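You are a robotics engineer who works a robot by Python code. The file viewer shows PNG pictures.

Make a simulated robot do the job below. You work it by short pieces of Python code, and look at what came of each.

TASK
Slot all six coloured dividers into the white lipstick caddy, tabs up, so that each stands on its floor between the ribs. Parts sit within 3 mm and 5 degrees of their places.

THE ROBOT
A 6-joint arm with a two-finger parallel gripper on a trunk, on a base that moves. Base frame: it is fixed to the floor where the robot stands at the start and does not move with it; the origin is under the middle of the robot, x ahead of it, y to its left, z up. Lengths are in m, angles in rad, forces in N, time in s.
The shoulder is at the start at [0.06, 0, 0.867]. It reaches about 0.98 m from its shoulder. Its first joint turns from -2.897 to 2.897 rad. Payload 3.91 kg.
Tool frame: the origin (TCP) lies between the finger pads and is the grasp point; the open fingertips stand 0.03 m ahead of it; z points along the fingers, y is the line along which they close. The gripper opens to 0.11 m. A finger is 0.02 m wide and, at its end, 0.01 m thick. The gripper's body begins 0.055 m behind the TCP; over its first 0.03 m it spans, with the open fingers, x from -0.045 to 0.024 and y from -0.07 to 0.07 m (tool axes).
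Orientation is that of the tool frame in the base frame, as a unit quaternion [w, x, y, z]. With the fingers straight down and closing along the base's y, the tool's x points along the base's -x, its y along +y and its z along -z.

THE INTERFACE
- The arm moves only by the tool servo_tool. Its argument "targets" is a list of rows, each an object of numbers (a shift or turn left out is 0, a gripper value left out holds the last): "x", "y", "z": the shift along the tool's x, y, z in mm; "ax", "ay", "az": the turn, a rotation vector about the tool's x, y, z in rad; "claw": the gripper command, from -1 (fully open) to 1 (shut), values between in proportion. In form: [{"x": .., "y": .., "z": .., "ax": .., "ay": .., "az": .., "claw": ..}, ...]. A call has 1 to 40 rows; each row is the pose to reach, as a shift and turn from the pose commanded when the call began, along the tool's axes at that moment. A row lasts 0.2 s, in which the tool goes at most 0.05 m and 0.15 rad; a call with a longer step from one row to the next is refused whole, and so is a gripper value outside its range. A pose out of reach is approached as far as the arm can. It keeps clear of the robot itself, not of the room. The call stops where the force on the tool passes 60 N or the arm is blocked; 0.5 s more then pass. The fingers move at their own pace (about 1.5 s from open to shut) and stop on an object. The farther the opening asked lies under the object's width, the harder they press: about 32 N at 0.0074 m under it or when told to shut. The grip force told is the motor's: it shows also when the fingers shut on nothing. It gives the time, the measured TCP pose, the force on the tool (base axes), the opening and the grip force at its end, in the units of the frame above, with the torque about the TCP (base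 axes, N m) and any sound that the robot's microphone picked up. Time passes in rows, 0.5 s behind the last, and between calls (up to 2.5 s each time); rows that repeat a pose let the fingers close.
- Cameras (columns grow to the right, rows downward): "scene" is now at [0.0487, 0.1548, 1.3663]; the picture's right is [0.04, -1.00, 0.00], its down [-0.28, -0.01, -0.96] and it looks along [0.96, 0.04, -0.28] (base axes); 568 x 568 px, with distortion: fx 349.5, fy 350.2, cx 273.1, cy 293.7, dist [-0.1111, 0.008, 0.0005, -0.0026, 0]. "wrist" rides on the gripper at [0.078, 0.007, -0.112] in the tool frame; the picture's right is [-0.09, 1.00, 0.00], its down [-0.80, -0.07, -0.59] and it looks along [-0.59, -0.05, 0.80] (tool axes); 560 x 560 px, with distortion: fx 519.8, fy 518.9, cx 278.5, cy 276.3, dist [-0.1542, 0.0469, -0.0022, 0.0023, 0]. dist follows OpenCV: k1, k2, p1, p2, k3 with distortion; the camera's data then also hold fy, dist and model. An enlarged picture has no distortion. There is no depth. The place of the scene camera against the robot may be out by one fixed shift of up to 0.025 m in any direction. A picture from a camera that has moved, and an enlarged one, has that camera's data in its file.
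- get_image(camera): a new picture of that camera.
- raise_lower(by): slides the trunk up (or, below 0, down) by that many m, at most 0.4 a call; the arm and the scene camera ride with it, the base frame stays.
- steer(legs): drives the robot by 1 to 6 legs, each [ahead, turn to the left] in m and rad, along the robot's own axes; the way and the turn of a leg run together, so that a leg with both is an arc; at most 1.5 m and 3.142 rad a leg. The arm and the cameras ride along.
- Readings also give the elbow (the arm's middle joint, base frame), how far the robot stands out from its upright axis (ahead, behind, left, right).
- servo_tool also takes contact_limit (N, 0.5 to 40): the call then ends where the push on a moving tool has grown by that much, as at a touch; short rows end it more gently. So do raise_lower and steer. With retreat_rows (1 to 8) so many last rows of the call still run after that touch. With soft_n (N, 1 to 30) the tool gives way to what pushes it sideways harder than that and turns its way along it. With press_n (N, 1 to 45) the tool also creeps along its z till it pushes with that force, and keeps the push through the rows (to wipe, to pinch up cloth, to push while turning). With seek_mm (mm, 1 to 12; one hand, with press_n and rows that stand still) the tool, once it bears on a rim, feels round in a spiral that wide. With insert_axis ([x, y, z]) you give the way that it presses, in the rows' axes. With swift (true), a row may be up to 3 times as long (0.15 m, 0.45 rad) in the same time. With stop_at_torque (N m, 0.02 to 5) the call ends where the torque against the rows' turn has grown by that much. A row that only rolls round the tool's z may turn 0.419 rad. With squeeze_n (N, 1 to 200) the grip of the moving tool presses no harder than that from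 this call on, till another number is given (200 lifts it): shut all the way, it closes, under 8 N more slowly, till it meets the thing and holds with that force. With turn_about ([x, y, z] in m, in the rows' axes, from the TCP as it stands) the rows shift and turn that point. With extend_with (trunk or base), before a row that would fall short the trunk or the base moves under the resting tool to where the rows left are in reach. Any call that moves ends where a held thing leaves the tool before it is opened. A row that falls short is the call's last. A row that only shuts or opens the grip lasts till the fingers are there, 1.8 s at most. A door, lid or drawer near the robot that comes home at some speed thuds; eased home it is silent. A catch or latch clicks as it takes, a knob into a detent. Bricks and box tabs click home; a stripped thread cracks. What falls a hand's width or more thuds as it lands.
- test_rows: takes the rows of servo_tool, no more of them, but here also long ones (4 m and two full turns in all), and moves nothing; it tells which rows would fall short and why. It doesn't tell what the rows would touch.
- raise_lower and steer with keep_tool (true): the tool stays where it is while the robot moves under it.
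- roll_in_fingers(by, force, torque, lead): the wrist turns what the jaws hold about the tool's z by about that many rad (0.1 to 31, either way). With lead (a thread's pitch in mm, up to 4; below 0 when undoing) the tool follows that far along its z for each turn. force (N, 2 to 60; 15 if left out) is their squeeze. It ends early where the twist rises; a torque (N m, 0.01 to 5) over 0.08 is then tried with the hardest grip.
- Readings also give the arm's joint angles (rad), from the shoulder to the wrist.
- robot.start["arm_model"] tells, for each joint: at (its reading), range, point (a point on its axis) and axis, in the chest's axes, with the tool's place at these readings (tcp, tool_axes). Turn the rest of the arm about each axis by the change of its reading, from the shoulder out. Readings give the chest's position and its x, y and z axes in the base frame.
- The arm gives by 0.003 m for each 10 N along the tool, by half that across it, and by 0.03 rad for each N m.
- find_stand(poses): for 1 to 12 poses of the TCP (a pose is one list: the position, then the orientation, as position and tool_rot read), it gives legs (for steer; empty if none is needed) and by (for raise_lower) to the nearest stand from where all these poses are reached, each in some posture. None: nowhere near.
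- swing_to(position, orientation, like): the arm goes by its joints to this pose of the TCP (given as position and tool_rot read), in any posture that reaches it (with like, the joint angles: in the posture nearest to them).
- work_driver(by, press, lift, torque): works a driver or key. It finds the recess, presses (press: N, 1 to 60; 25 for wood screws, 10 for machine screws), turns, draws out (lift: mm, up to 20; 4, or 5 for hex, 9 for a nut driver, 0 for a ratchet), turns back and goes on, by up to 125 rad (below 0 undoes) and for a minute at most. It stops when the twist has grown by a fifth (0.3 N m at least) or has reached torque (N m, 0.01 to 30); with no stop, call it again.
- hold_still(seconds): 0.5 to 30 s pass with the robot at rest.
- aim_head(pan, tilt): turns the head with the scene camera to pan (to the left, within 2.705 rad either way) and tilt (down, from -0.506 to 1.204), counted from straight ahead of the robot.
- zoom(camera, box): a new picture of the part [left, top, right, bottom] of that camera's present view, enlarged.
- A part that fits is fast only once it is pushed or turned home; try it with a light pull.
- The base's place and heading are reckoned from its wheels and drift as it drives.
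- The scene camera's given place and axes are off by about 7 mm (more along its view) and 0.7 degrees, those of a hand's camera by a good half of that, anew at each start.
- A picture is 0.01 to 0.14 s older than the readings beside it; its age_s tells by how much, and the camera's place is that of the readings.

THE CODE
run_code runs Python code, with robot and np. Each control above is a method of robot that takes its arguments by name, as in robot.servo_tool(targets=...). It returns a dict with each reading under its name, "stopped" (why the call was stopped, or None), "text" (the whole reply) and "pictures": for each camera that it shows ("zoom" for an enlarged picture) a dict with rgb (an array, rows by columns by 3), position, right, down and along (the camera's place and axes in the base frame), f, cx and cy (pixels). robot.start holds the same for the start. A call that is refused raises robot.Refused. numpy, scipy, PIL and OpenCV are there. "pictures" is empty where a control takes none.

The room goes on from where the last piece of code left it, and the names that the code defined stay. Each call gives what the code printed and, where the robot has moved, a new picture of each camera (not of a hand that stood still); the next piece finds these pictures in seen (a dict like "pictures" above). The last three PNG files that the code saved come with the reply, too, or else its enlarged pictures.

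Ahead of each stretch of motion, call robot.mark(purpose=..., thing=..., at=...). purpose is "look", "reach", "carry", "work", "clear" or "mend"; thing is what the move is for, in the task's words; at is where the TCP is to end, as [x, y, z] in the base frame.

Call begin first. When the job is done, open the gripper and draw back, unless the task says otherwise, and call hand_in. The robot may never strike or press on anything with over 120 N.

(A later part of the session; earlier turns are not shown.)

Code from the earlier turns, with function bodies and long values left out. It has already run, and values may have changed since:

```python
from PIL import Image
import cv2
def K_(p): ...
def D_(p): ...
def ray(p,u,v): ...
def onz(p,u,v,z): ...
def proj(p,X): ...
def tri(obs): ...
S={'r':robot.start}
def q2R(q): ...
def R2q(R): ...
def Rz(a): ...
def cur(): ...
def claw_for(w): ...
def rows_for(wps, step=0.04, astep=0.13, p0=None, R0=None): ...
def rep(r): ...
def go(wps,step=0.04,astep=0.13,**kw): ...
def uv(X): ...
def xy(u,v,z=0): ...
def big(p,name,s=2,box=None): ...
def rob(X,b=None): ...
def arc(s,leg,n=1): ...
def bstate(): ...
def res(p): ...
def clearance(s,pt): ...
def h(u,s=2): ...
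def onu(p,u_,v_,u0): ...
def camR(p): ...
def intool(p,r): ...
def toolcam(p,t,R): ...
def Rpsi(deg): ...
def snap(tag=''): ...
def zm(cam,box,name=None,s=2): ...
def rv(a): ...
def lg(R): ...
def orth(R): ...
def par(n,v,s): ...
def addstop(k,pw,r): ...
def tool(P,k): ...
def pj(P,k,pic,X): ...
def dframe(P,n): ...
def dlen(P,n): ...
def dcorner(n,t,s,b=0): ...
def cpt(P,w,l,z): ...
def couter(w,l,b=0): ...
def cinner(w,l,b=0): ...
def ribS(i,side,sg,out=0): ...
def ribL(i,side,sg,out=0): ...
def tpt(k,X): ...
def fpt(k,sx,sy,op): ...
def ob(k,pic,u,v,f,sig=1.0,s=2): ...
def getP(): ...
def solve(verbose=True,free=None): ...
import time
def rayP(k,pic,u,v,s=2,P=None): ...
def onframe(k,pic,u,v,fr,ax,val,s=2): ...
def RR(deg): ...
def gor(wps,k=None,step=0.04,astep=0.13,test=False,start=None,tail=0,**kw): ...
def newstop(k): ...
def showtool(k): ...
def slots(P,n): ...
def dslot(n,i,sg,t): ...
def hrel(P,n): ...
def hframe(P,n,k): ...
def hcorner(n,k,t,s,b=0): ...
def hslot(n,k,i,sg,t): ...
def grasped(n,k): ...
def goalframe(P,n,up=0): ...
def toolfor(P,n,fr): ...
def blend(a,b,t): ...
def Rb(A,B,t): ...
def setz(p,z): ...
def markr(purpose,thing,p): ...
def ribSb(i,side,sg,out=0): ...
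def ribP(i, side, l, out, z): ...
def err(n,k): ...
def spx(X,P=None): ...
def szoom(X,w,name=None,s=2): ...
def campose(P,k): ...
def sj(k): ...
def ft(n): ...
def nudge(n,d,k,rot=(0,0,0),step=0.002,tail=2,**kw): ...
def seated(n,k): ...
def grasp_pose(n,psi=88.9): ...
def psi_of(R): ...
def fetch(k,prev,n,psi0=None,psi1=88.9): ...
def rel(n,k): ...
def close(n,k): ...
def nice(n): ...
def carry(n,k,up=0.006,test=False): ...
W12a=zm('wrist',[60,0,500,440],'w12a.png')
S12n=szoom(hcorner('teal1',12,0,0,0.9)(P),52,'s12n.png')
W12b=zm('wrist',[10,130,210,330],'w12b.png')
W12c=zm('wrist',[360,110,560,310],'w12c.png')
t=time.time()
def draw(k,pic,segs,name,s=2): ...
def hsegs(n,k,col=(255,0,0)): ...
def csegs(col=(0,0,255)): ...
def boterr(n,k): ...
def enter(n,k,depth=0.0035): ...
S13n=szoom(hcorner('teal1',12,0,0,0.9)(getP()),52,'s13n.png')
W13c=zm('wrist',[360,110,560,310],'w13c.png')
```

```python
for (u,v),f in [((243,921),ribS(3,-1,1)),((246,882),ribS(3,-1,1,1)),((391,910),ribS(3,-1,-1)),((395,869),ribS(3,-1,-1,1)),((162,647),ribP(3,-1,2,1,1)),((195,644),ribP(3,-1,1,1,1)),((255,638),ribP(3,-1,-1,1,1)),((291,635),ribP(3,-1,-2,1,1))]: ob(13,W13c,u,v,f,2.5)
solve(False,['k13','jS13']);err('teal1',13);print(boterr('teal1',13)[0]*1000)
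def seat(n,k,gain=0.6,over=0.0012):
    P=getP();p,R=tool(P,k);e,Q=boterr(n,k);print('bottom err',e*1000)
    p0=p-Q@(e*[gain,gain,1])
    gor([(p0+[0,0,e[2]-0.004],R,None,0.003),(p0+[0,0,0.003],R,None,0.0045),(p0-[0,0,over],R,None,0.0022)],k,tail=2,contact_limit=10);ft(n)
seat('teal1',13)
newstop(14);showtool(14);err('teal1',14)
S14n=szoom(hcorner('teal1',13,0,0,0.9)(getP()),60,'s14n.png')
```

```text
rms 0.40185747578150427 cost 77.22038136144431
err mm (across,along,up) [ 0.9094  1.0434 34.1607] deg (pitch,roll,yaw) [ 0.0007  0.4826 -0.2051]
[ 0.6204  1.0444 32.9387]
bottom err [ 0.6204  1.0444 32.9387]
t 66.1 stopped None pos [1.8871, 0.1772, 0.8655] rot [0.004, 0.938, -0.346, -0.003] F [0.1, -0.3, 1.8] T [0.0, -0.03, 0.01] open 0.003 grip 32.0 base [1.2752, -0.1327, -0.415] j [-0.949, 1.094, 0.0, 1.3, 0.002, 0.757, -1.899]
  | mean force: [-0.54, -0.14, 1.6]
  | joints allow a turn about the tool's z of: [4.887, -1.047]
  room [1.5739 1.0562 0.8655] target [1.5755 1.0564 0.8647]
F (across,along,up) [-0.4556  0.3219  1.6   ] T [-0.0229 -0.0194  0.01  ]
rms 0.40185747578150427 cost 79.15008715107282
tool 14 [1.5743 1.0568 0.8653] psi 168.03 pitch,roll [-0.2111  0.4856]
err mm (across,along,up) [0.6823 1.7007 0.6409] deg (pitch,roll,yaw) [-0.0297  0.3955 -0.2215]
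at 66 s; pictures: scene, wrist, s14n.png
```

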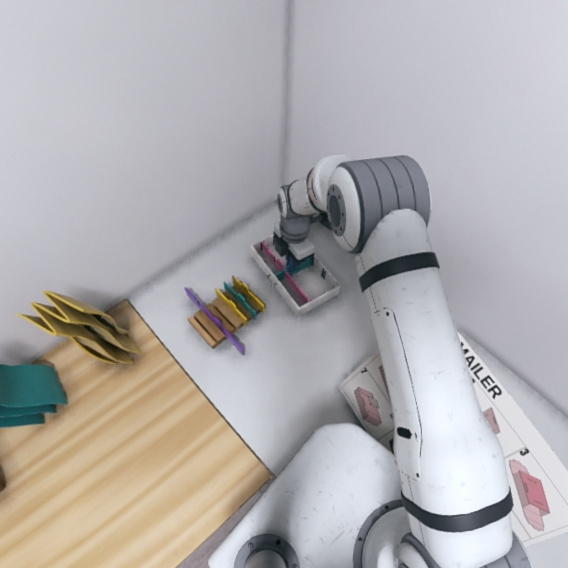

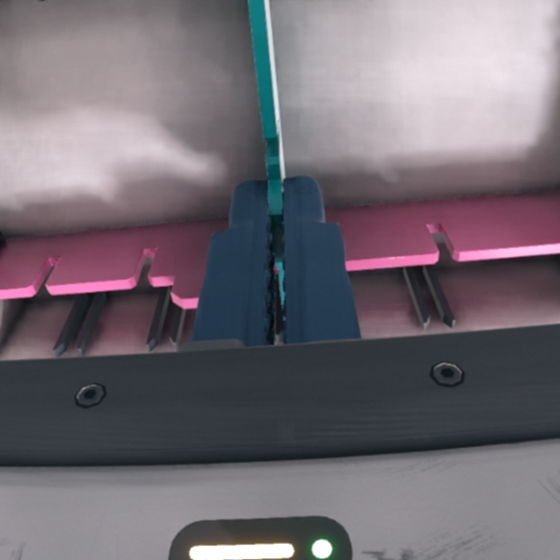

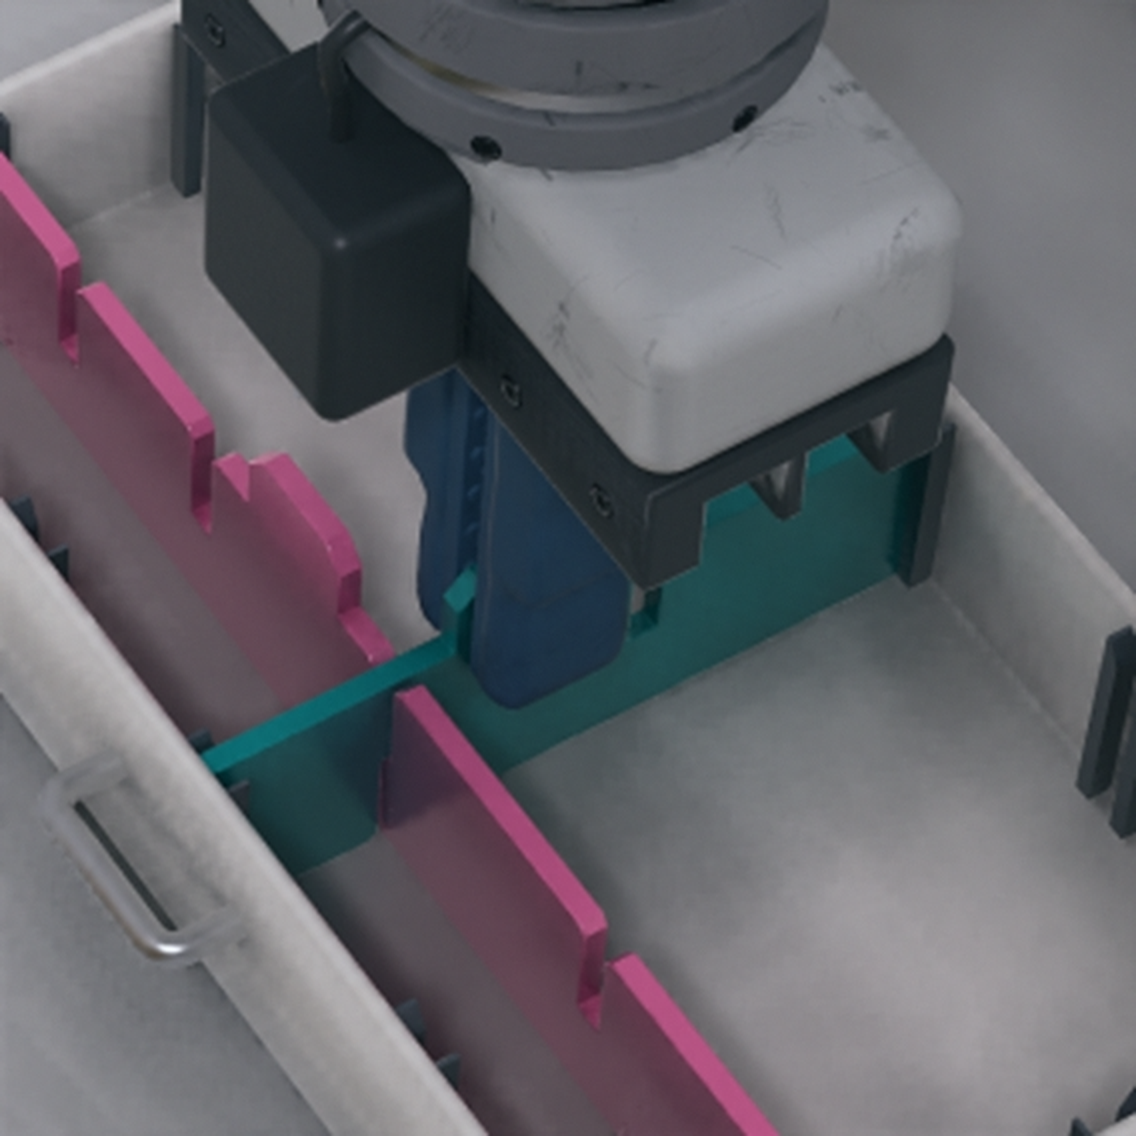

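```python
fetch(14,'teal divider','teal2')
newstop(15);showtool(15);rel('teal2',15)
W15a=zm('wrist',[60,0,460,400],'w15a.png')
S15=zm('scene',[168,266,273,371],'s15.png')
```

```text
t 67.6 stopped None pos [1.8886, 0.1773, 0.9011] rot [0.004, 0.938, -0.346, -0.003] F [0.8, -0.7, -0.3] T [-0.01, -0.03, -0.01] open 0.0181 grip 0.1 base [1.2753, -0.1328, -0.415] j [-0.951, 1.033, 0.0, 1.318, 0.002, 0.801, -1.897]
  | joints allow a turn about the tool's z of: [4.887, -1.047]
  room [1.5751 1.057  0.9011] target [1.5743 1.0568 0.9   ]
t 70.8 stopped None pos [1.7508, 0.2652, 0.8711] rot [0.001, -0.505, 0.863, -0.002] F [0.2, 0.0, 0.4] T [-0.01, -0.02, -0.02] open 0.0181 grip 0.0 base [1.2752, -0.1327, -0.415] j [-1.197, 0.981, 0.0, 1.552, -0.005, 0.609, -0.271]
  | joints allow a turn about the tool's z of: [3.142, -2.618]
  room [1.4121 1.0685 0.8711] target [1.4117 1.0702 0.8703]
rms 0.40185747578150427 cost 81.42860905032072
tool 15 [1.4124 1.0693 0.8708] psi 89.14 pitch,roll [-0.0033 -0.2201]
TCP in divider [ 0.7498 -9.6094 27.9562]
at 71 s; pictures: scene, wrist, w15a.png, s15.png
```

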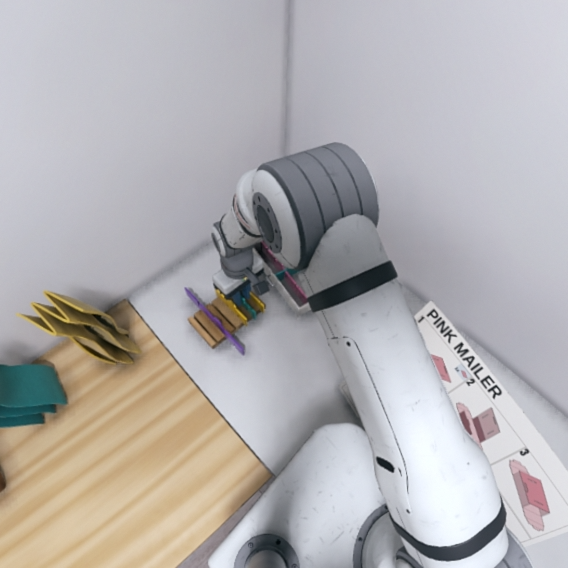

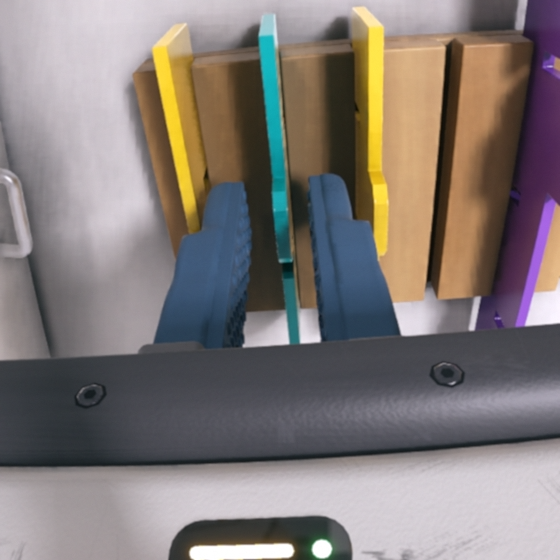

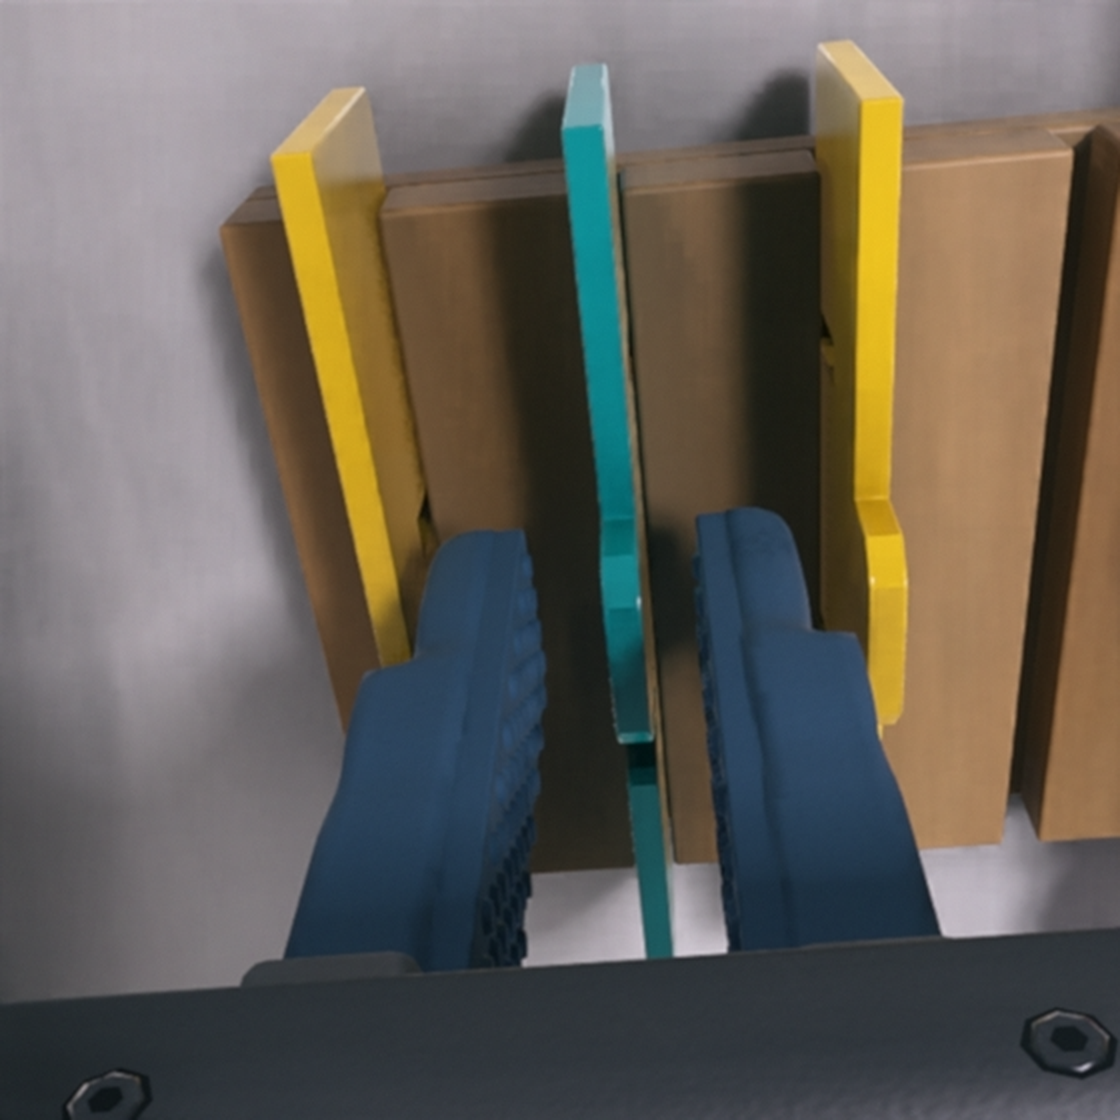

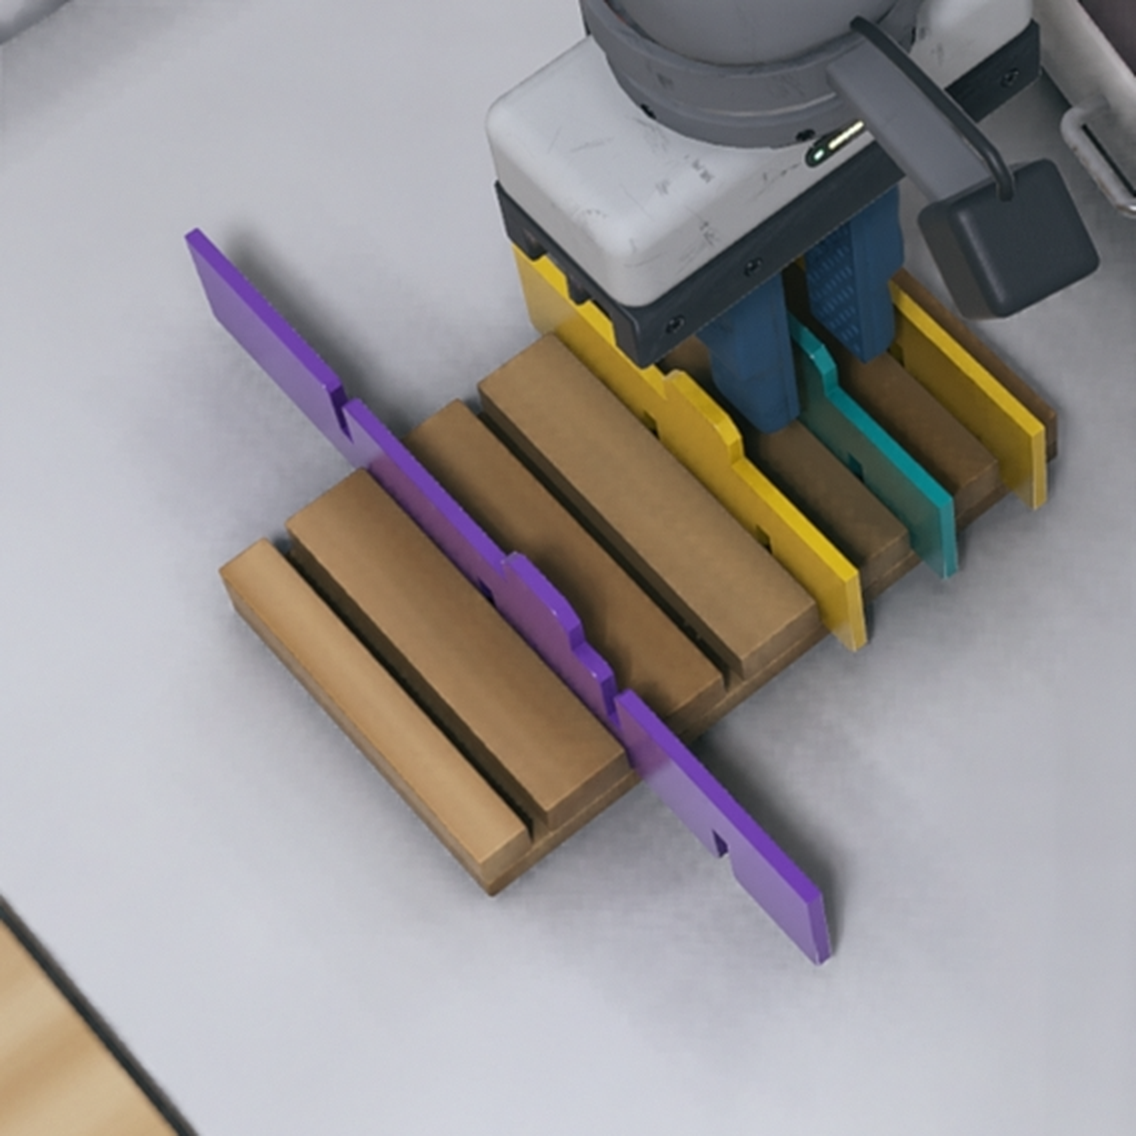

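```python
for (u,v),f in [((562,128),dcorner('teal2',1,-1)),((602,125),dcorner('teal2',-1,-1)),((271,156),dcorner('yel2',1,-1)),((310,152),dcorner('yel2',-1,-1)),((862,100),dcorner('yel1',1,-1)),((903,97),dcorner('yel1',-1,-1)),((573,67),dcorner('teal2',1,-1,1)),((606,64),dcorner('teal2',-1,-1,1))]: ob(15,W15a,u,v,f,1.2)
ob(sj(15),S15,800,417,fpt(15,1,1,0.0181),1.5);ob(sj(15),S15,938,507,dcorner('teal2',-1,-1));ob(sj(15),S15,806,903,dcorner('purple',-1,-1))
solve(['d_teal2']);showtool(15)
def close(n,k):
    P=getP();p,R=tool(P,k);x=rel(n,k);g=p-dframe(P,n)[1]@[0.8*x[0],0,x[2]-0.025]
    if abs(x[0])>0.0006 or abs(x[2]-0.025)>0.002: gor([(g,R,None),(g,R,1.0)],k)
    else: gor([(p,R,1.0)],k)
close('teal2',15)
newstop(16);showtool(16)
W16a=zm('wrist',[60,0,460,400],'w16a.png')
S16=zm('scene',[168,266,273,371],'s16.png')
```

```text
d_teal2 [ 1.4116  1.0789 -0.0185 -0.001 ] +- [0.0002 0.0003 0.0018 0.0041]
rms 0.39914499651267443 cost 86.81360441706067
tool 15 [1.4125 1.0691 0.8708] psi 89.15 pitch,roll [ 0.0167 -0.242 ]
TCP in divider [ 1.1023 -9.7339 27.7207]
t 71.7 stopped None pos [1.752, 0.2646, 0.8678] rot [0.001, -0.505, 0.863, -0.002] F [0.0, -0.4, -0.1] T [-0.02, 0.03, 0.01] open 0.0032 grip 32.2 base [1.2752, -0.1327, -0.415] j [-1.197, 0.986, 0.0, 1.552, -0.005, 0.602, -0.271]
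  | joints allow a turn about the tool's z of: [3.142, -2.618]
  room [1.4134 1.0685 0.8678] target [1.4116 1.0692 0.8681]
rms 0.39914499651267443 cost 85.25200608496189
tool 16 [1.4119 1.0686 0.8676] psi 89.19 pitch,roll [ 0.0247 -0.2625]
at 72 s; pictures: scene, wrist, w16a.png, s16.png
```

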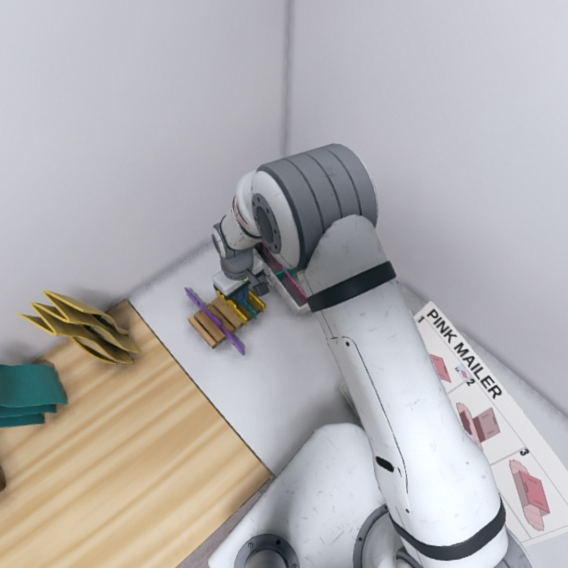

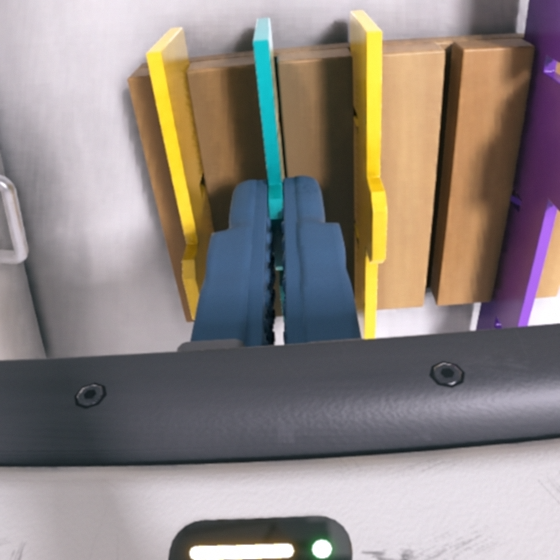

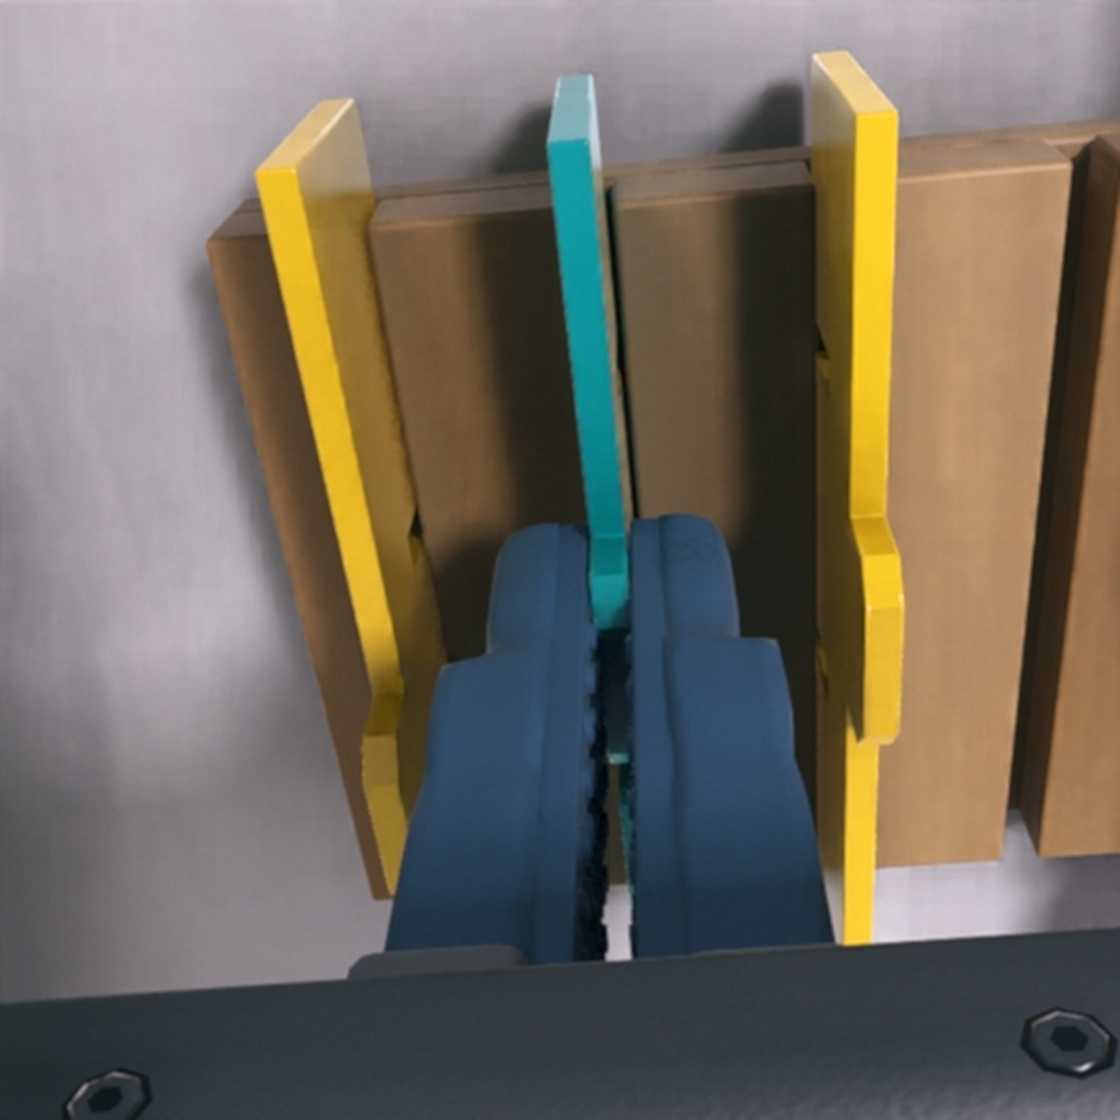

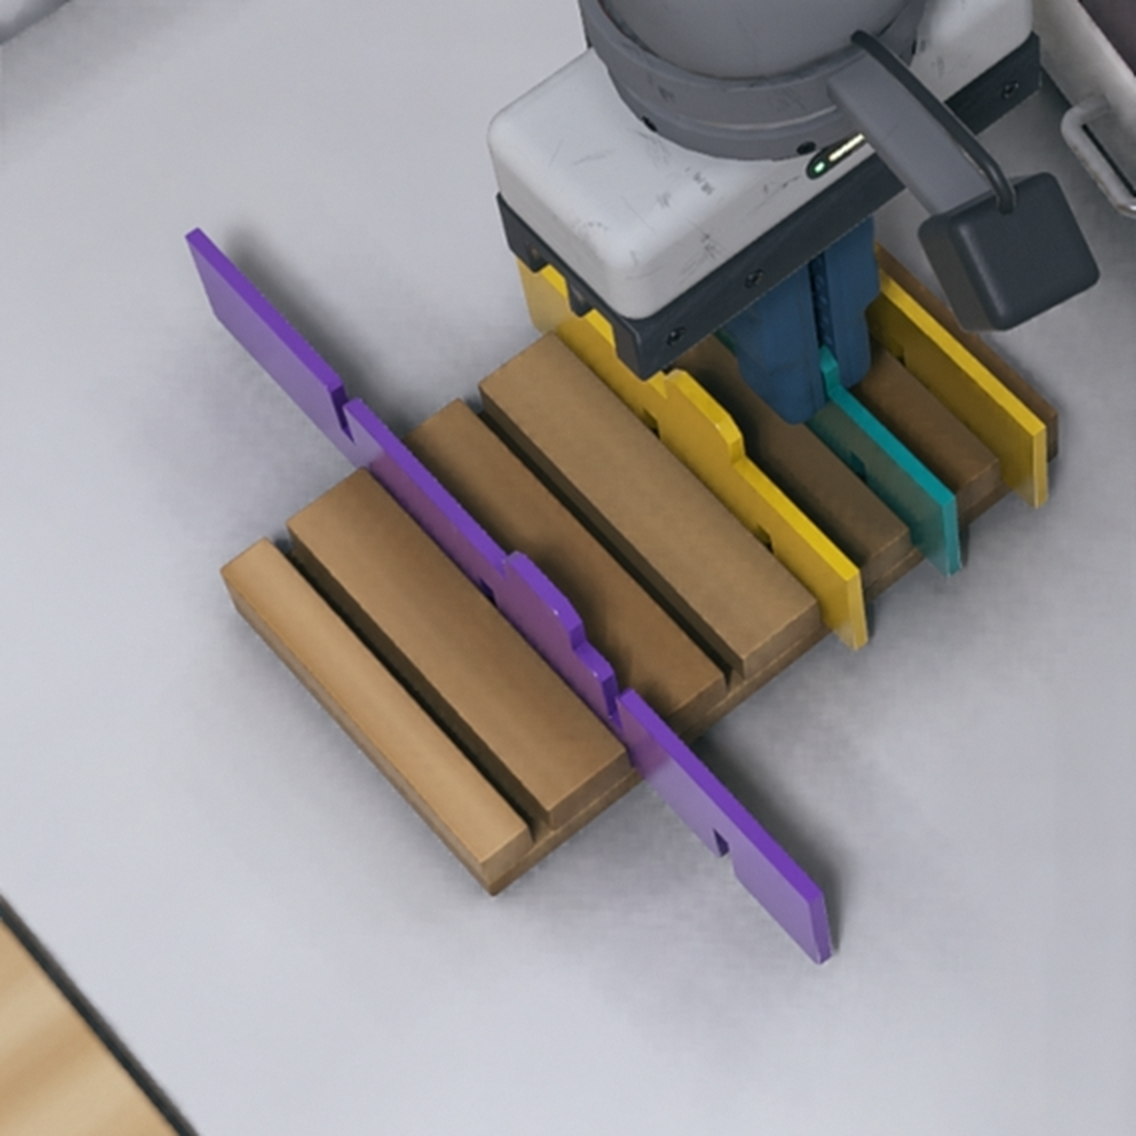

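```python
grasped('teal2',16)
for (u,v),f in [((546,142),hcorner('teal2',16,1,-1)),((587,139),hcorner('teal2',16,-1,-1)),((256,171),dcorner('yel2',1,-1)),((296,167),dcorner('yel2',-1,-1)),((856,113),dcorner('yel1',1,-1)),((897,110),dcorner('yel1',-1,-1)),((559,77),hcorner('teal2',16,1,-1,1)),((593,74),hcorner('teal2',16,-1,-1,1))]: ob(16,W16a,u,v,f,1.2)
solve(['h_teal2']);showtool(16)
carry('teal2',16,test=True)
carry('teal2',16)
newstop(17);showtool(17);err('teal2',17)
W17a=zm('wrist',[40,0,440,400],'w17a.png')
S17n=szoom(hcorner('teal2',17,0,0,0.9)(getP()),52,'s17n.png');print(S['r']['chest position'])
```

```text
h_teal2 [-0.     -0.0102  0.0247  0.0003  0.0004 -0.0001] +- [0.0002 0.0002 0.0006 0.0016 0.0033 0.0027]
rms 0.3969790987712653 cost 91.79200977160616
tool 16 [1.4116 1.0686 0.8678] psi 89.18 pitch,roll [ 0.0197 -0.2465]
20 every row is in reach
t 76.1 stopped None pos [1.9433, 0.2434, 0.9066] rot [-0.001, 0.344, 0.939, 0.002] F [-0.1, -0.6, -0.1] T [0.0, -0.01, -0.01] open 0.0031 grip 31.9 base [1.2753, -0.1328, -0.415] j [-0.988, 1.237, 0.0, 0.848, 0.005, 1.052, 1.274]
  | joints allow a turn about the tool's z of: [1.745, -4.189]
  room [1.5917 1.1412 0.9066] target [1.5911 1.1395 0.9081]
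rms 0.3969790987712653 cost 89.10876017843773
tool 17 [1.5905 1.1414 0.907 ] psi -11.69 pitch,roll [0.1759 0.1619]
err mm (across,along,up) [-1.807  -0.9639 42.911 ] deg (pitch,roll,yaw) [-0.1573  0.187   0.0098]
[1.275, -0.132, 1.1664]
at 76 s; pictures: scene, wrist, w17a.png, s17n.png
```

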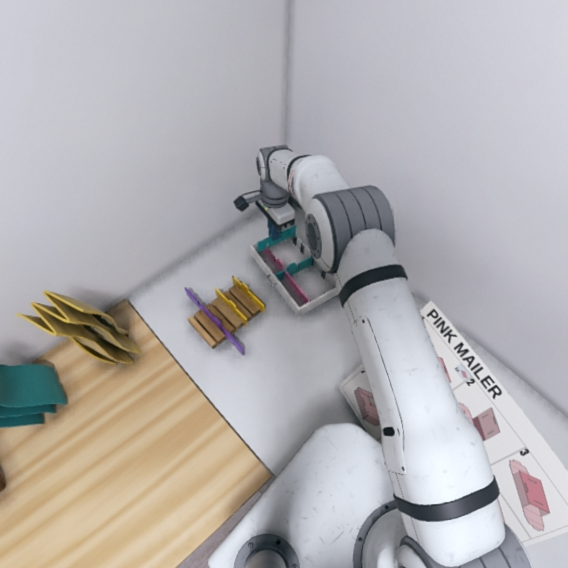

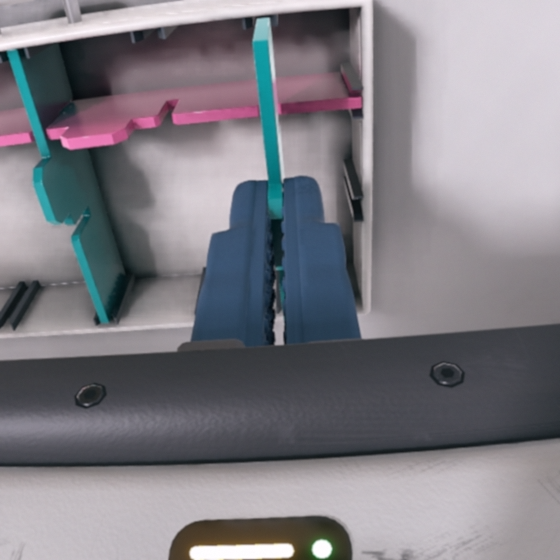

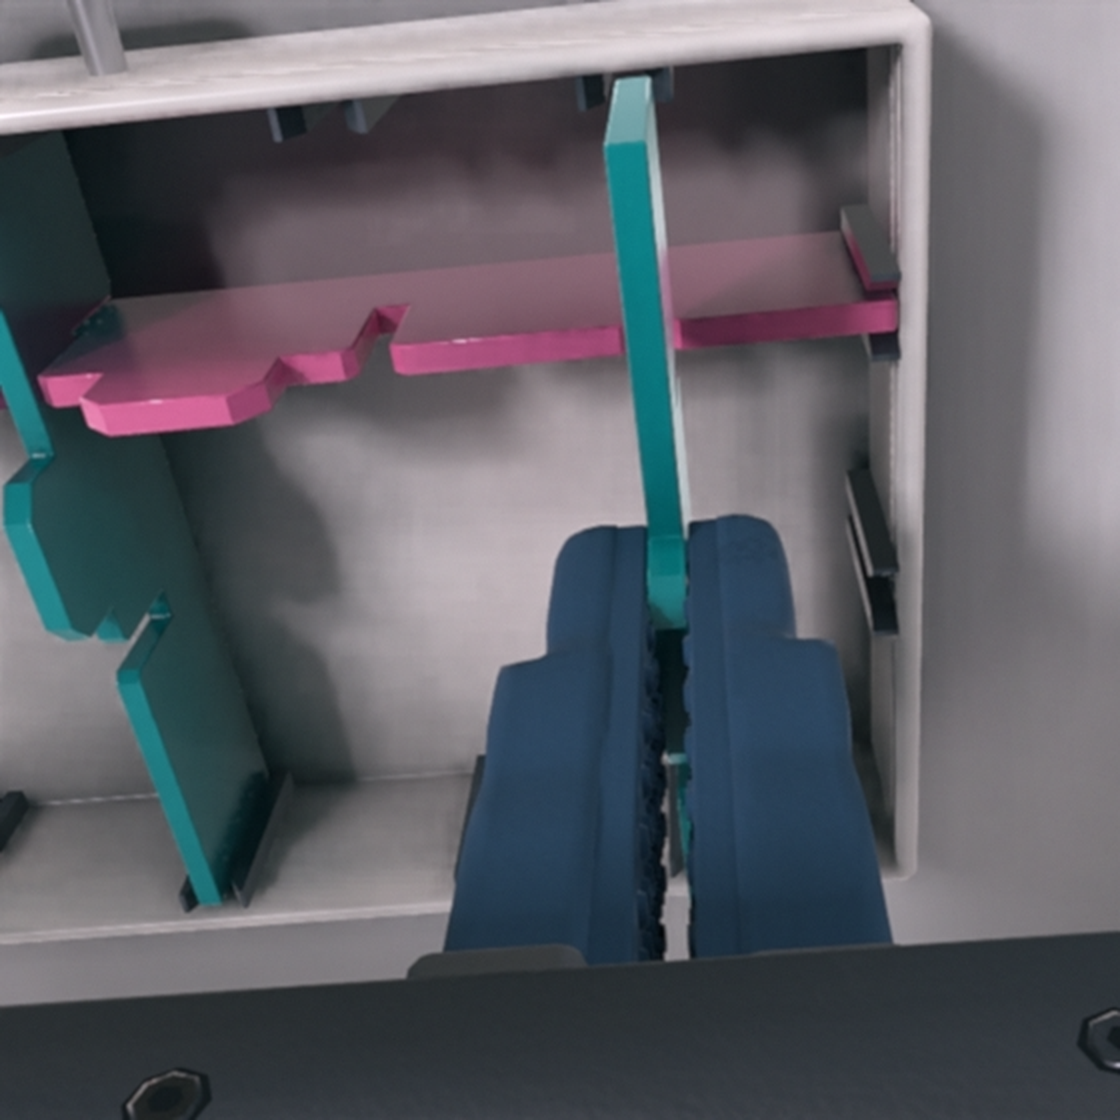

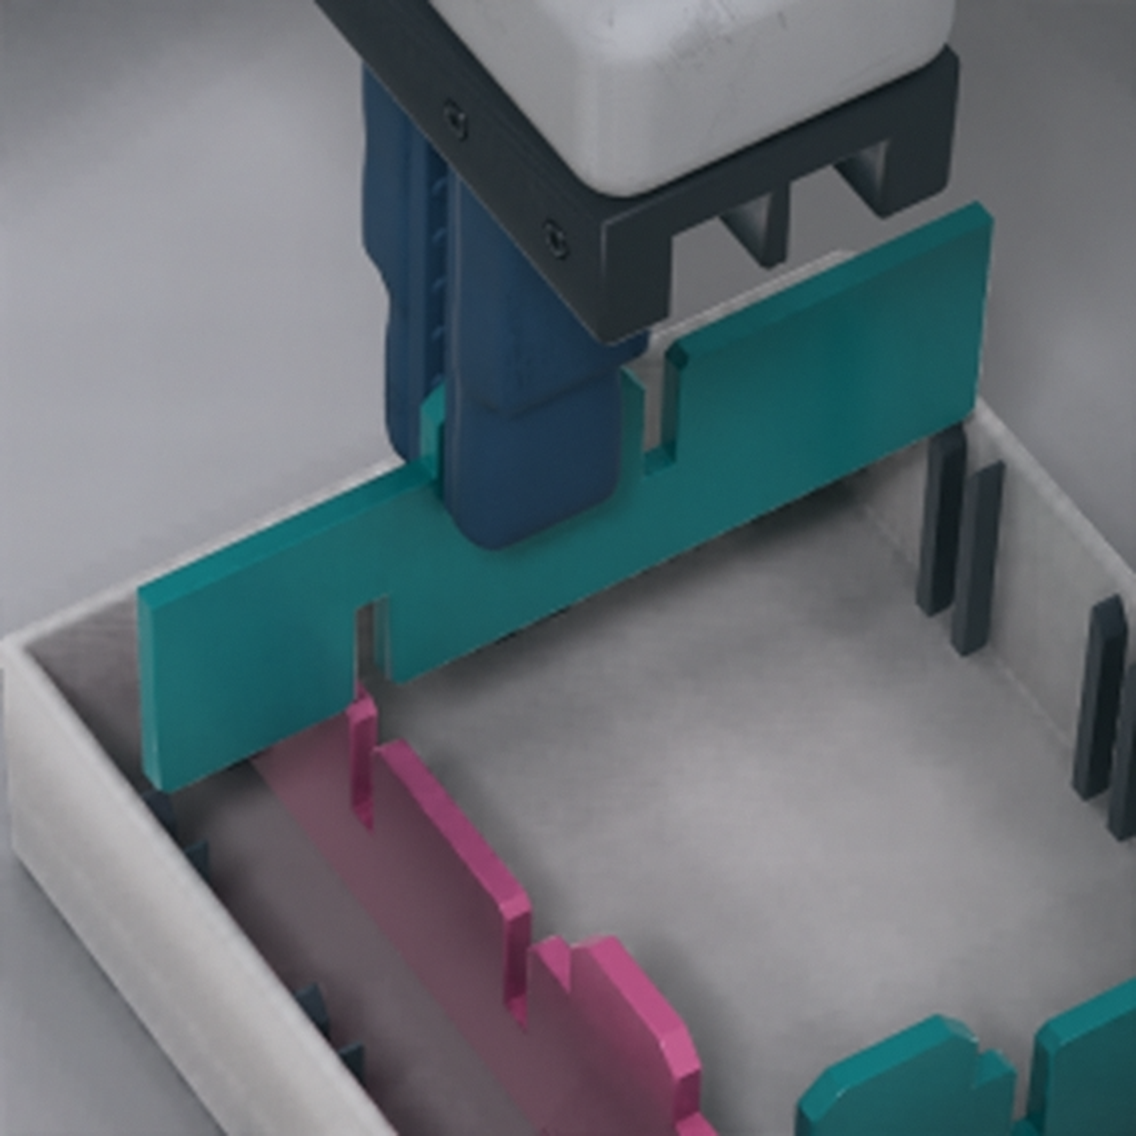

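```python
for (u,v),f in [((580,111),ribS(0,-1,-1,1)),((673,99),ribS(0,-1,1,1)),((274,143),ribS(1,-1,-1,1)),((368,133),ribS(1,-1,1,1)),((898,634),ribL(1,1,1)),((871,636),ribL(1,1,1,1)),((898,572),ribL(1,1,-1)),((900,358),ribL(0,1,1)),((871,361),ribL(0,1,1,1)),((900,281),ribL(0,1,-1)),((185,913),ribS(2,1,-1)),((248,908),ribS(2,1,1)),((841,208),lambda P:cpt(P,P['sw'][0]-P['rib'][0],P['CL'][0]/2-P['rib'][1],-P['CD'][0])),((604,146),hcorner('teal2',17,1,-1)),((646,141),hcorner('teal2',17,-1,-1))]: ob(17,W17a,u,v,f,1.5)
for (u,v),f in [((137,587),hcorner('teal2',17,-1,-1)),((152,609),hcorner('teal2',17,1,-1)),((977,200),hcorner('teal2',17,-1,1)),((994,219),hcorner('teal2',17,1,1)),((1002,459),ribS(0,1,-1)),((1118,593),ribS(1,1,1)),((208,840),ribS(0,-1,-1,1)),((319,983),ribS(1,-1,1,1)),((363,1042),ribS(1,-1,-1,1))]: ob(sj(17),S17n,u,v,f,2.0)
solve(['C','CW','Ls']);showtool(17);err('teal2',17);print(boterr('teal2',17)[0]*1000);err('teal1',13)
```

```text
Ls [0.1224] +- [0.0002]
C [ 1.5842  1.056   0.8418 -0.2041] +- [0.0002 0.0002 0.0006 0.0011]
CW [0.1237] +- [0.0002]
rms 0.4022276016620721 cost 99.8066603752349
tool 17 [1.5906 1.1411 0.9069] psi -11.7 pitch,roll [0.1829 0.1541]
err mm (across,along,up) [-1.3912 -0.7531 42.8767] deg (pitch,roll,yaw) [-0.1663  0.1813 -0.0175]
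[-1.4998 -0.8526 41.5676]
err mm (across,along,up) [ 0.8835  0.9684 34.2829] deg (pitch,roll,yaw) [ 0.0071  0.479  -0.2476]
at 76 s; pictures: none, as the robot has not moved
```

```python
def enter(n,k,depth=0.0035,gain=0.75):
    P=getP();p,R=tool(P,k);e,Q=boterr(n,k);print('bottom err',e*1000)
    p0=p-Q@(e*[gain,gain,1]);cd=P['CD'][0]
    r=gor([(p0+[0,0,min(cd+0.003,e[2])],R,None,0.0045),(p0+[0,0,cd-depth],R,None,0.0022)],k,contact_limit=6);ft(n);return r
enter('teal2',17)
newstop(18);showtool(18);err('teal2',18)
W18a=zm('wrist',[40,0,440,400],'w18a.png')
S18n=szoom(hcorner('teal2',17,0,0,0.9)(getP()),52,'s18n.png')
```

```text
bottom err [-1.4998 -0.8526 41.5676]
t 77.3 stopped None pos [1.9407, 0.2422, 0.8987] rot [-0.001, 0.344, 0.939, 0.002] F [-0.5, 0.2, -0.6] T [-0.01, 0.01, 0.02] open 0.0031 grip 32.2 base [1.2752, -0.1328, -0.415] j [-0.986, 1.246, 0.0, 0.857, 0.005, 1.037, 1.272]
  | joints allow a turn about the tool's z of: [1.745, -4.189]
  room [1.59   1.1389 0.8987] target [1.591  1.1399 0.8987]
F (across,along,up) [ 0.1699 -0.511  -0.6   ] T [-0.0012 -0.0141  0.02  ]
rms 0.4022276016620721 cost 94.37744851868221
tool 18 [1.5902 1.1388 0.8986] psi -11.71 pitch,roll [0.2318 0.1686]
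err mm (across,along,up) [ 0.9826 -0.783  34.5252] deg (pitch,roll,yaw) [-0.2151  0.1959 -0.0284]
at 77 s; pictures: scene, wrist, w18a.png, s18n.png
```

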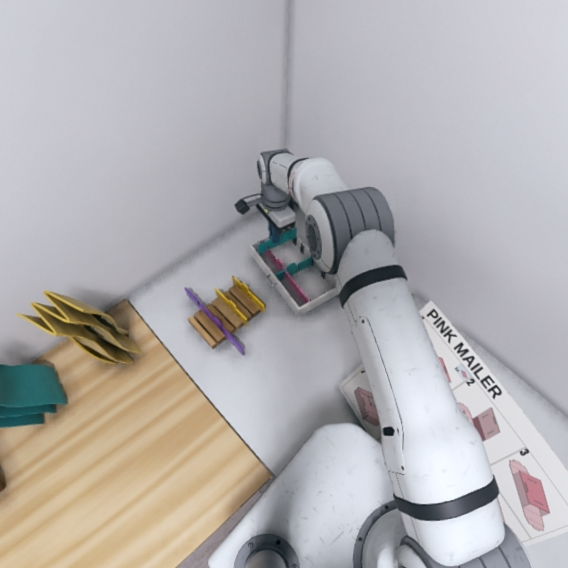

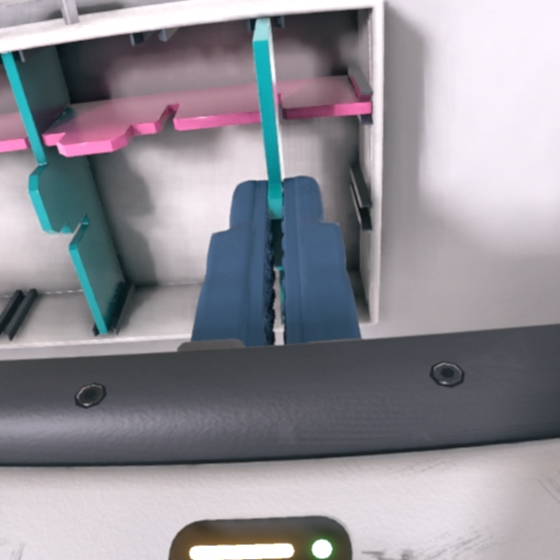

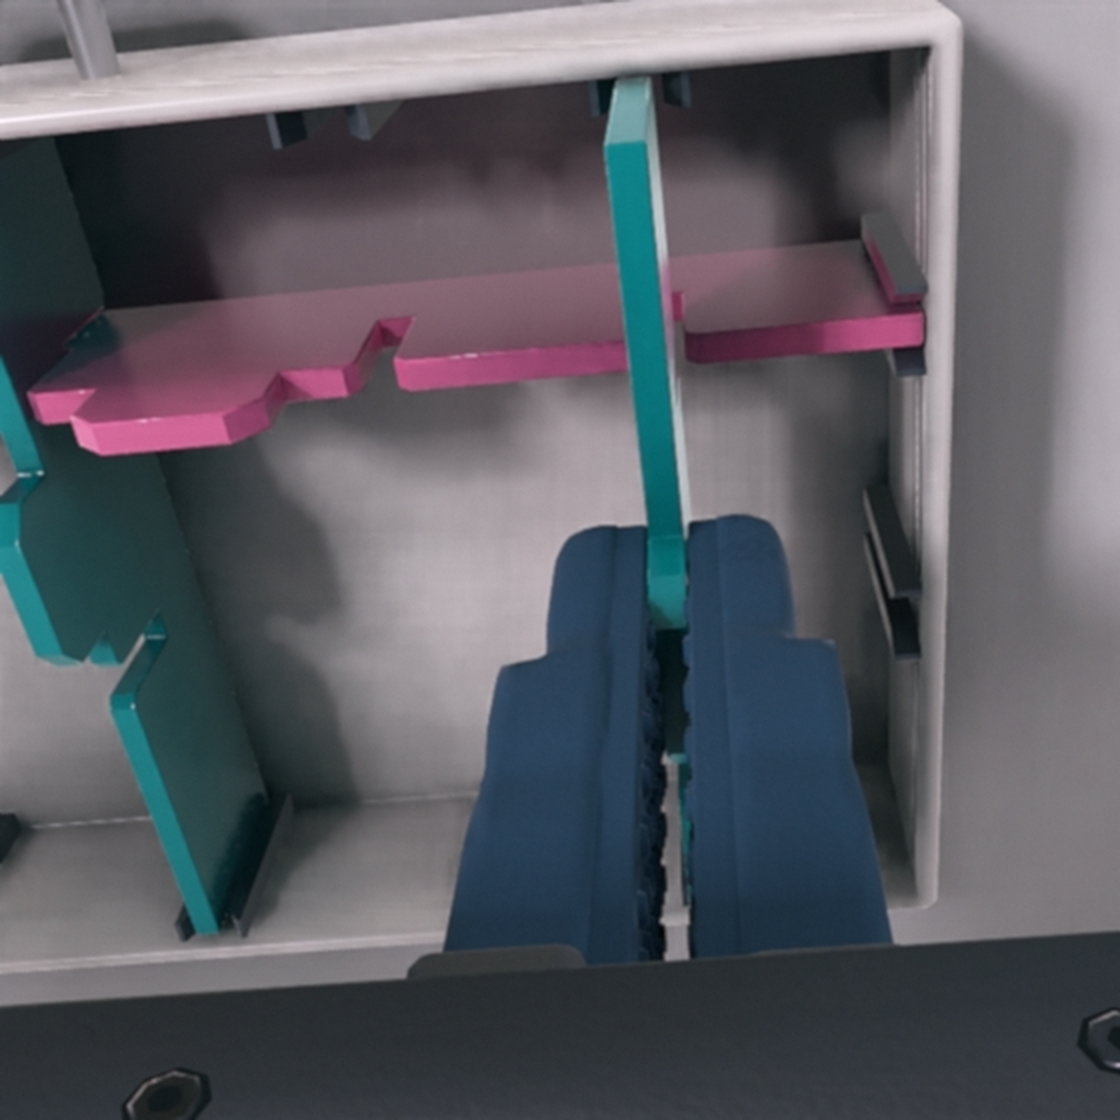

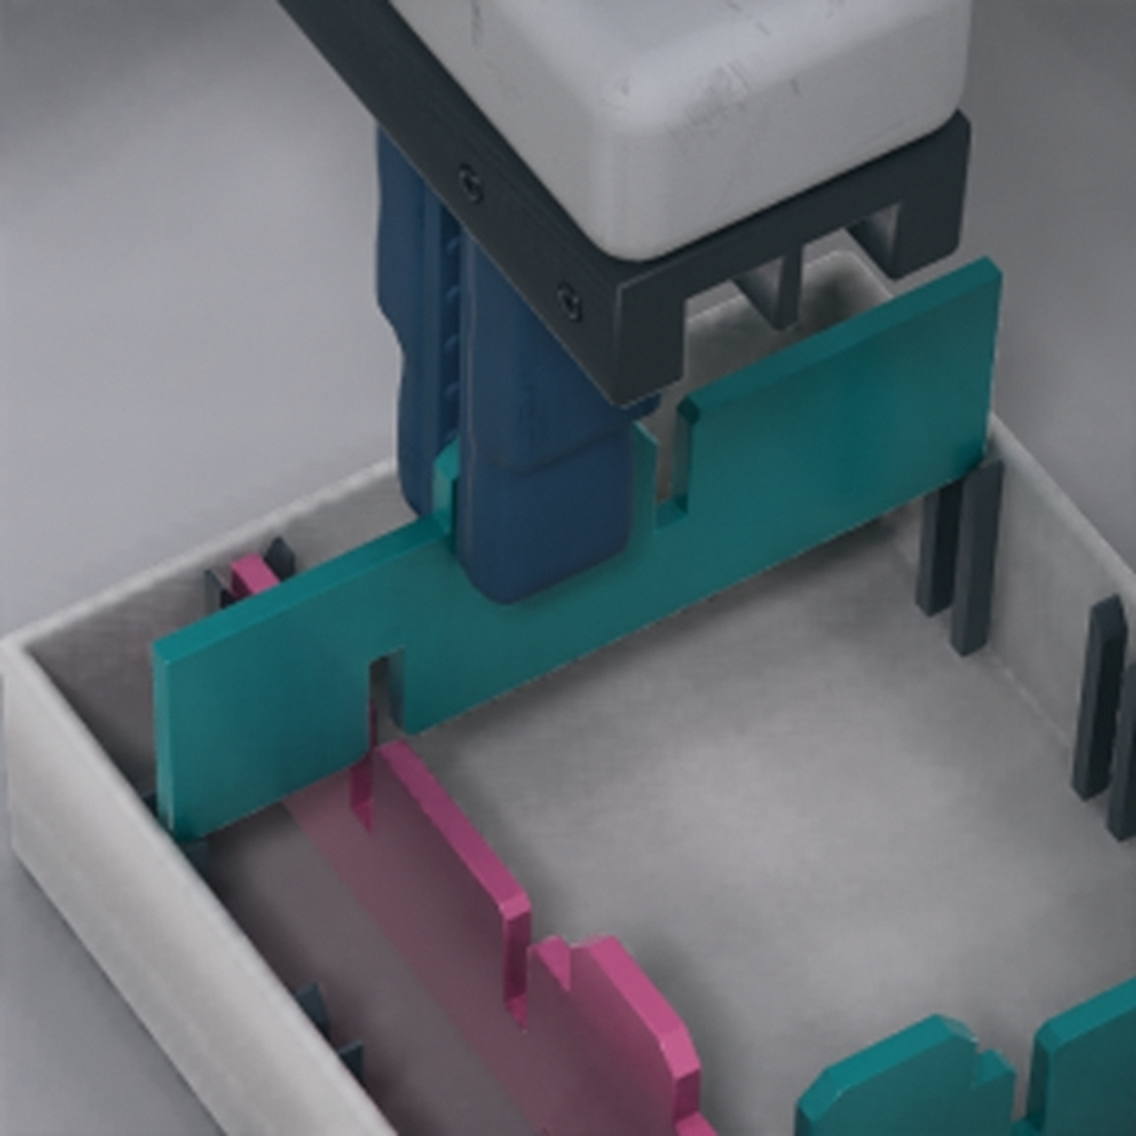

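```python
for (u,v),f in [((593,117),ribS(0,-1,-1,1)),((692,106),ribS(0,-1,1,1)),((272,151),ribS(1,-1,-1,1)),((371,140),ribS(1,-1,1,1)),((921,655),ribL(1,1,1)),((893,658),ribL(1,1,1,1)),((925,373),ribL(0,1,1)),((894,376),ribL(0,1,1,1)),((180,942),ribS(2,1,-1)),((246,937),ribS(2,1,1))]: ob(18,W18a,u,v,f,1.5)
for (u,v),f in [((153,640),hcorner('teal2',18,-1,-1)),((168,661),hcorner('teal2',18,1,-1)),((986,254),hcorner('teal2',18,-1,1)),((1003,273),hcorner('teal2',18,1,1)),((1002,459),ribS(0,1,-1)),((1118,593),ribS(1,1,1)),((319,983),ribS(1,-1,1,1)),((363,1042),ribS(1,-1,-1,1))]: ob(sj(18),S18n,u,v,f,2.0)
solve(False,['k18','jS18']);err('teal2',18)
seat('teal2',18,over=0.0015)
newstop(19);showtool(19);err('teal2',19)
S19n=szoom(hcorner('teal2',18,0,0,0.9)(getP()),60,'s19n.png')
```

```text
rms 0.40595008805895644 cost 100.05908444063456
err mm (across,along,up) [ 0.735  -0.0726 34.7007] deg (pitch,roll,yaw) [-0.168   0.2362 -0.0413]
bottom err [ 0.5935 -0.1731 33.3917]
t 80.1 stopped None pos [1.942, 0.2404, 0.8648] rot [0.002, 0.342, 0.94, 0.003] F [1.1, 0.6, 1.4] T [-0.01, -0.13, 0.04] open 0.0031 grip 31.6 base [1.2753, -0.1328, -0.415] j [-0.986, 1.302, 0.0, 0.831, 0.002, 1.0, 1.274]
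  | mean force: [1.13, 0.76, 2.44]
  | joints allow a turn about the tool's z of: [1.745, -4.189]
  room [1.592  1.1379 0.8648] target [1.591  1.1392 0.8638]
F (across,along,up) [-1.3098  0.3727  2.44  ] T [0.1058 0.0763 0.04  ]
rms 0.40595008805895644 cost 101.35992341384883
tool 19 [1.5916 1.1381 0.8652] psi -11.56 pitch,roll [-0.0866  0.3473]
err mm (across,along,up) [1.2993 0.9003 1.2231] deg (pitch,roll,yaw) [0.1028 0.3747 0.1233]
at 80 s; pictures: scene, wrist, s19n.png
```

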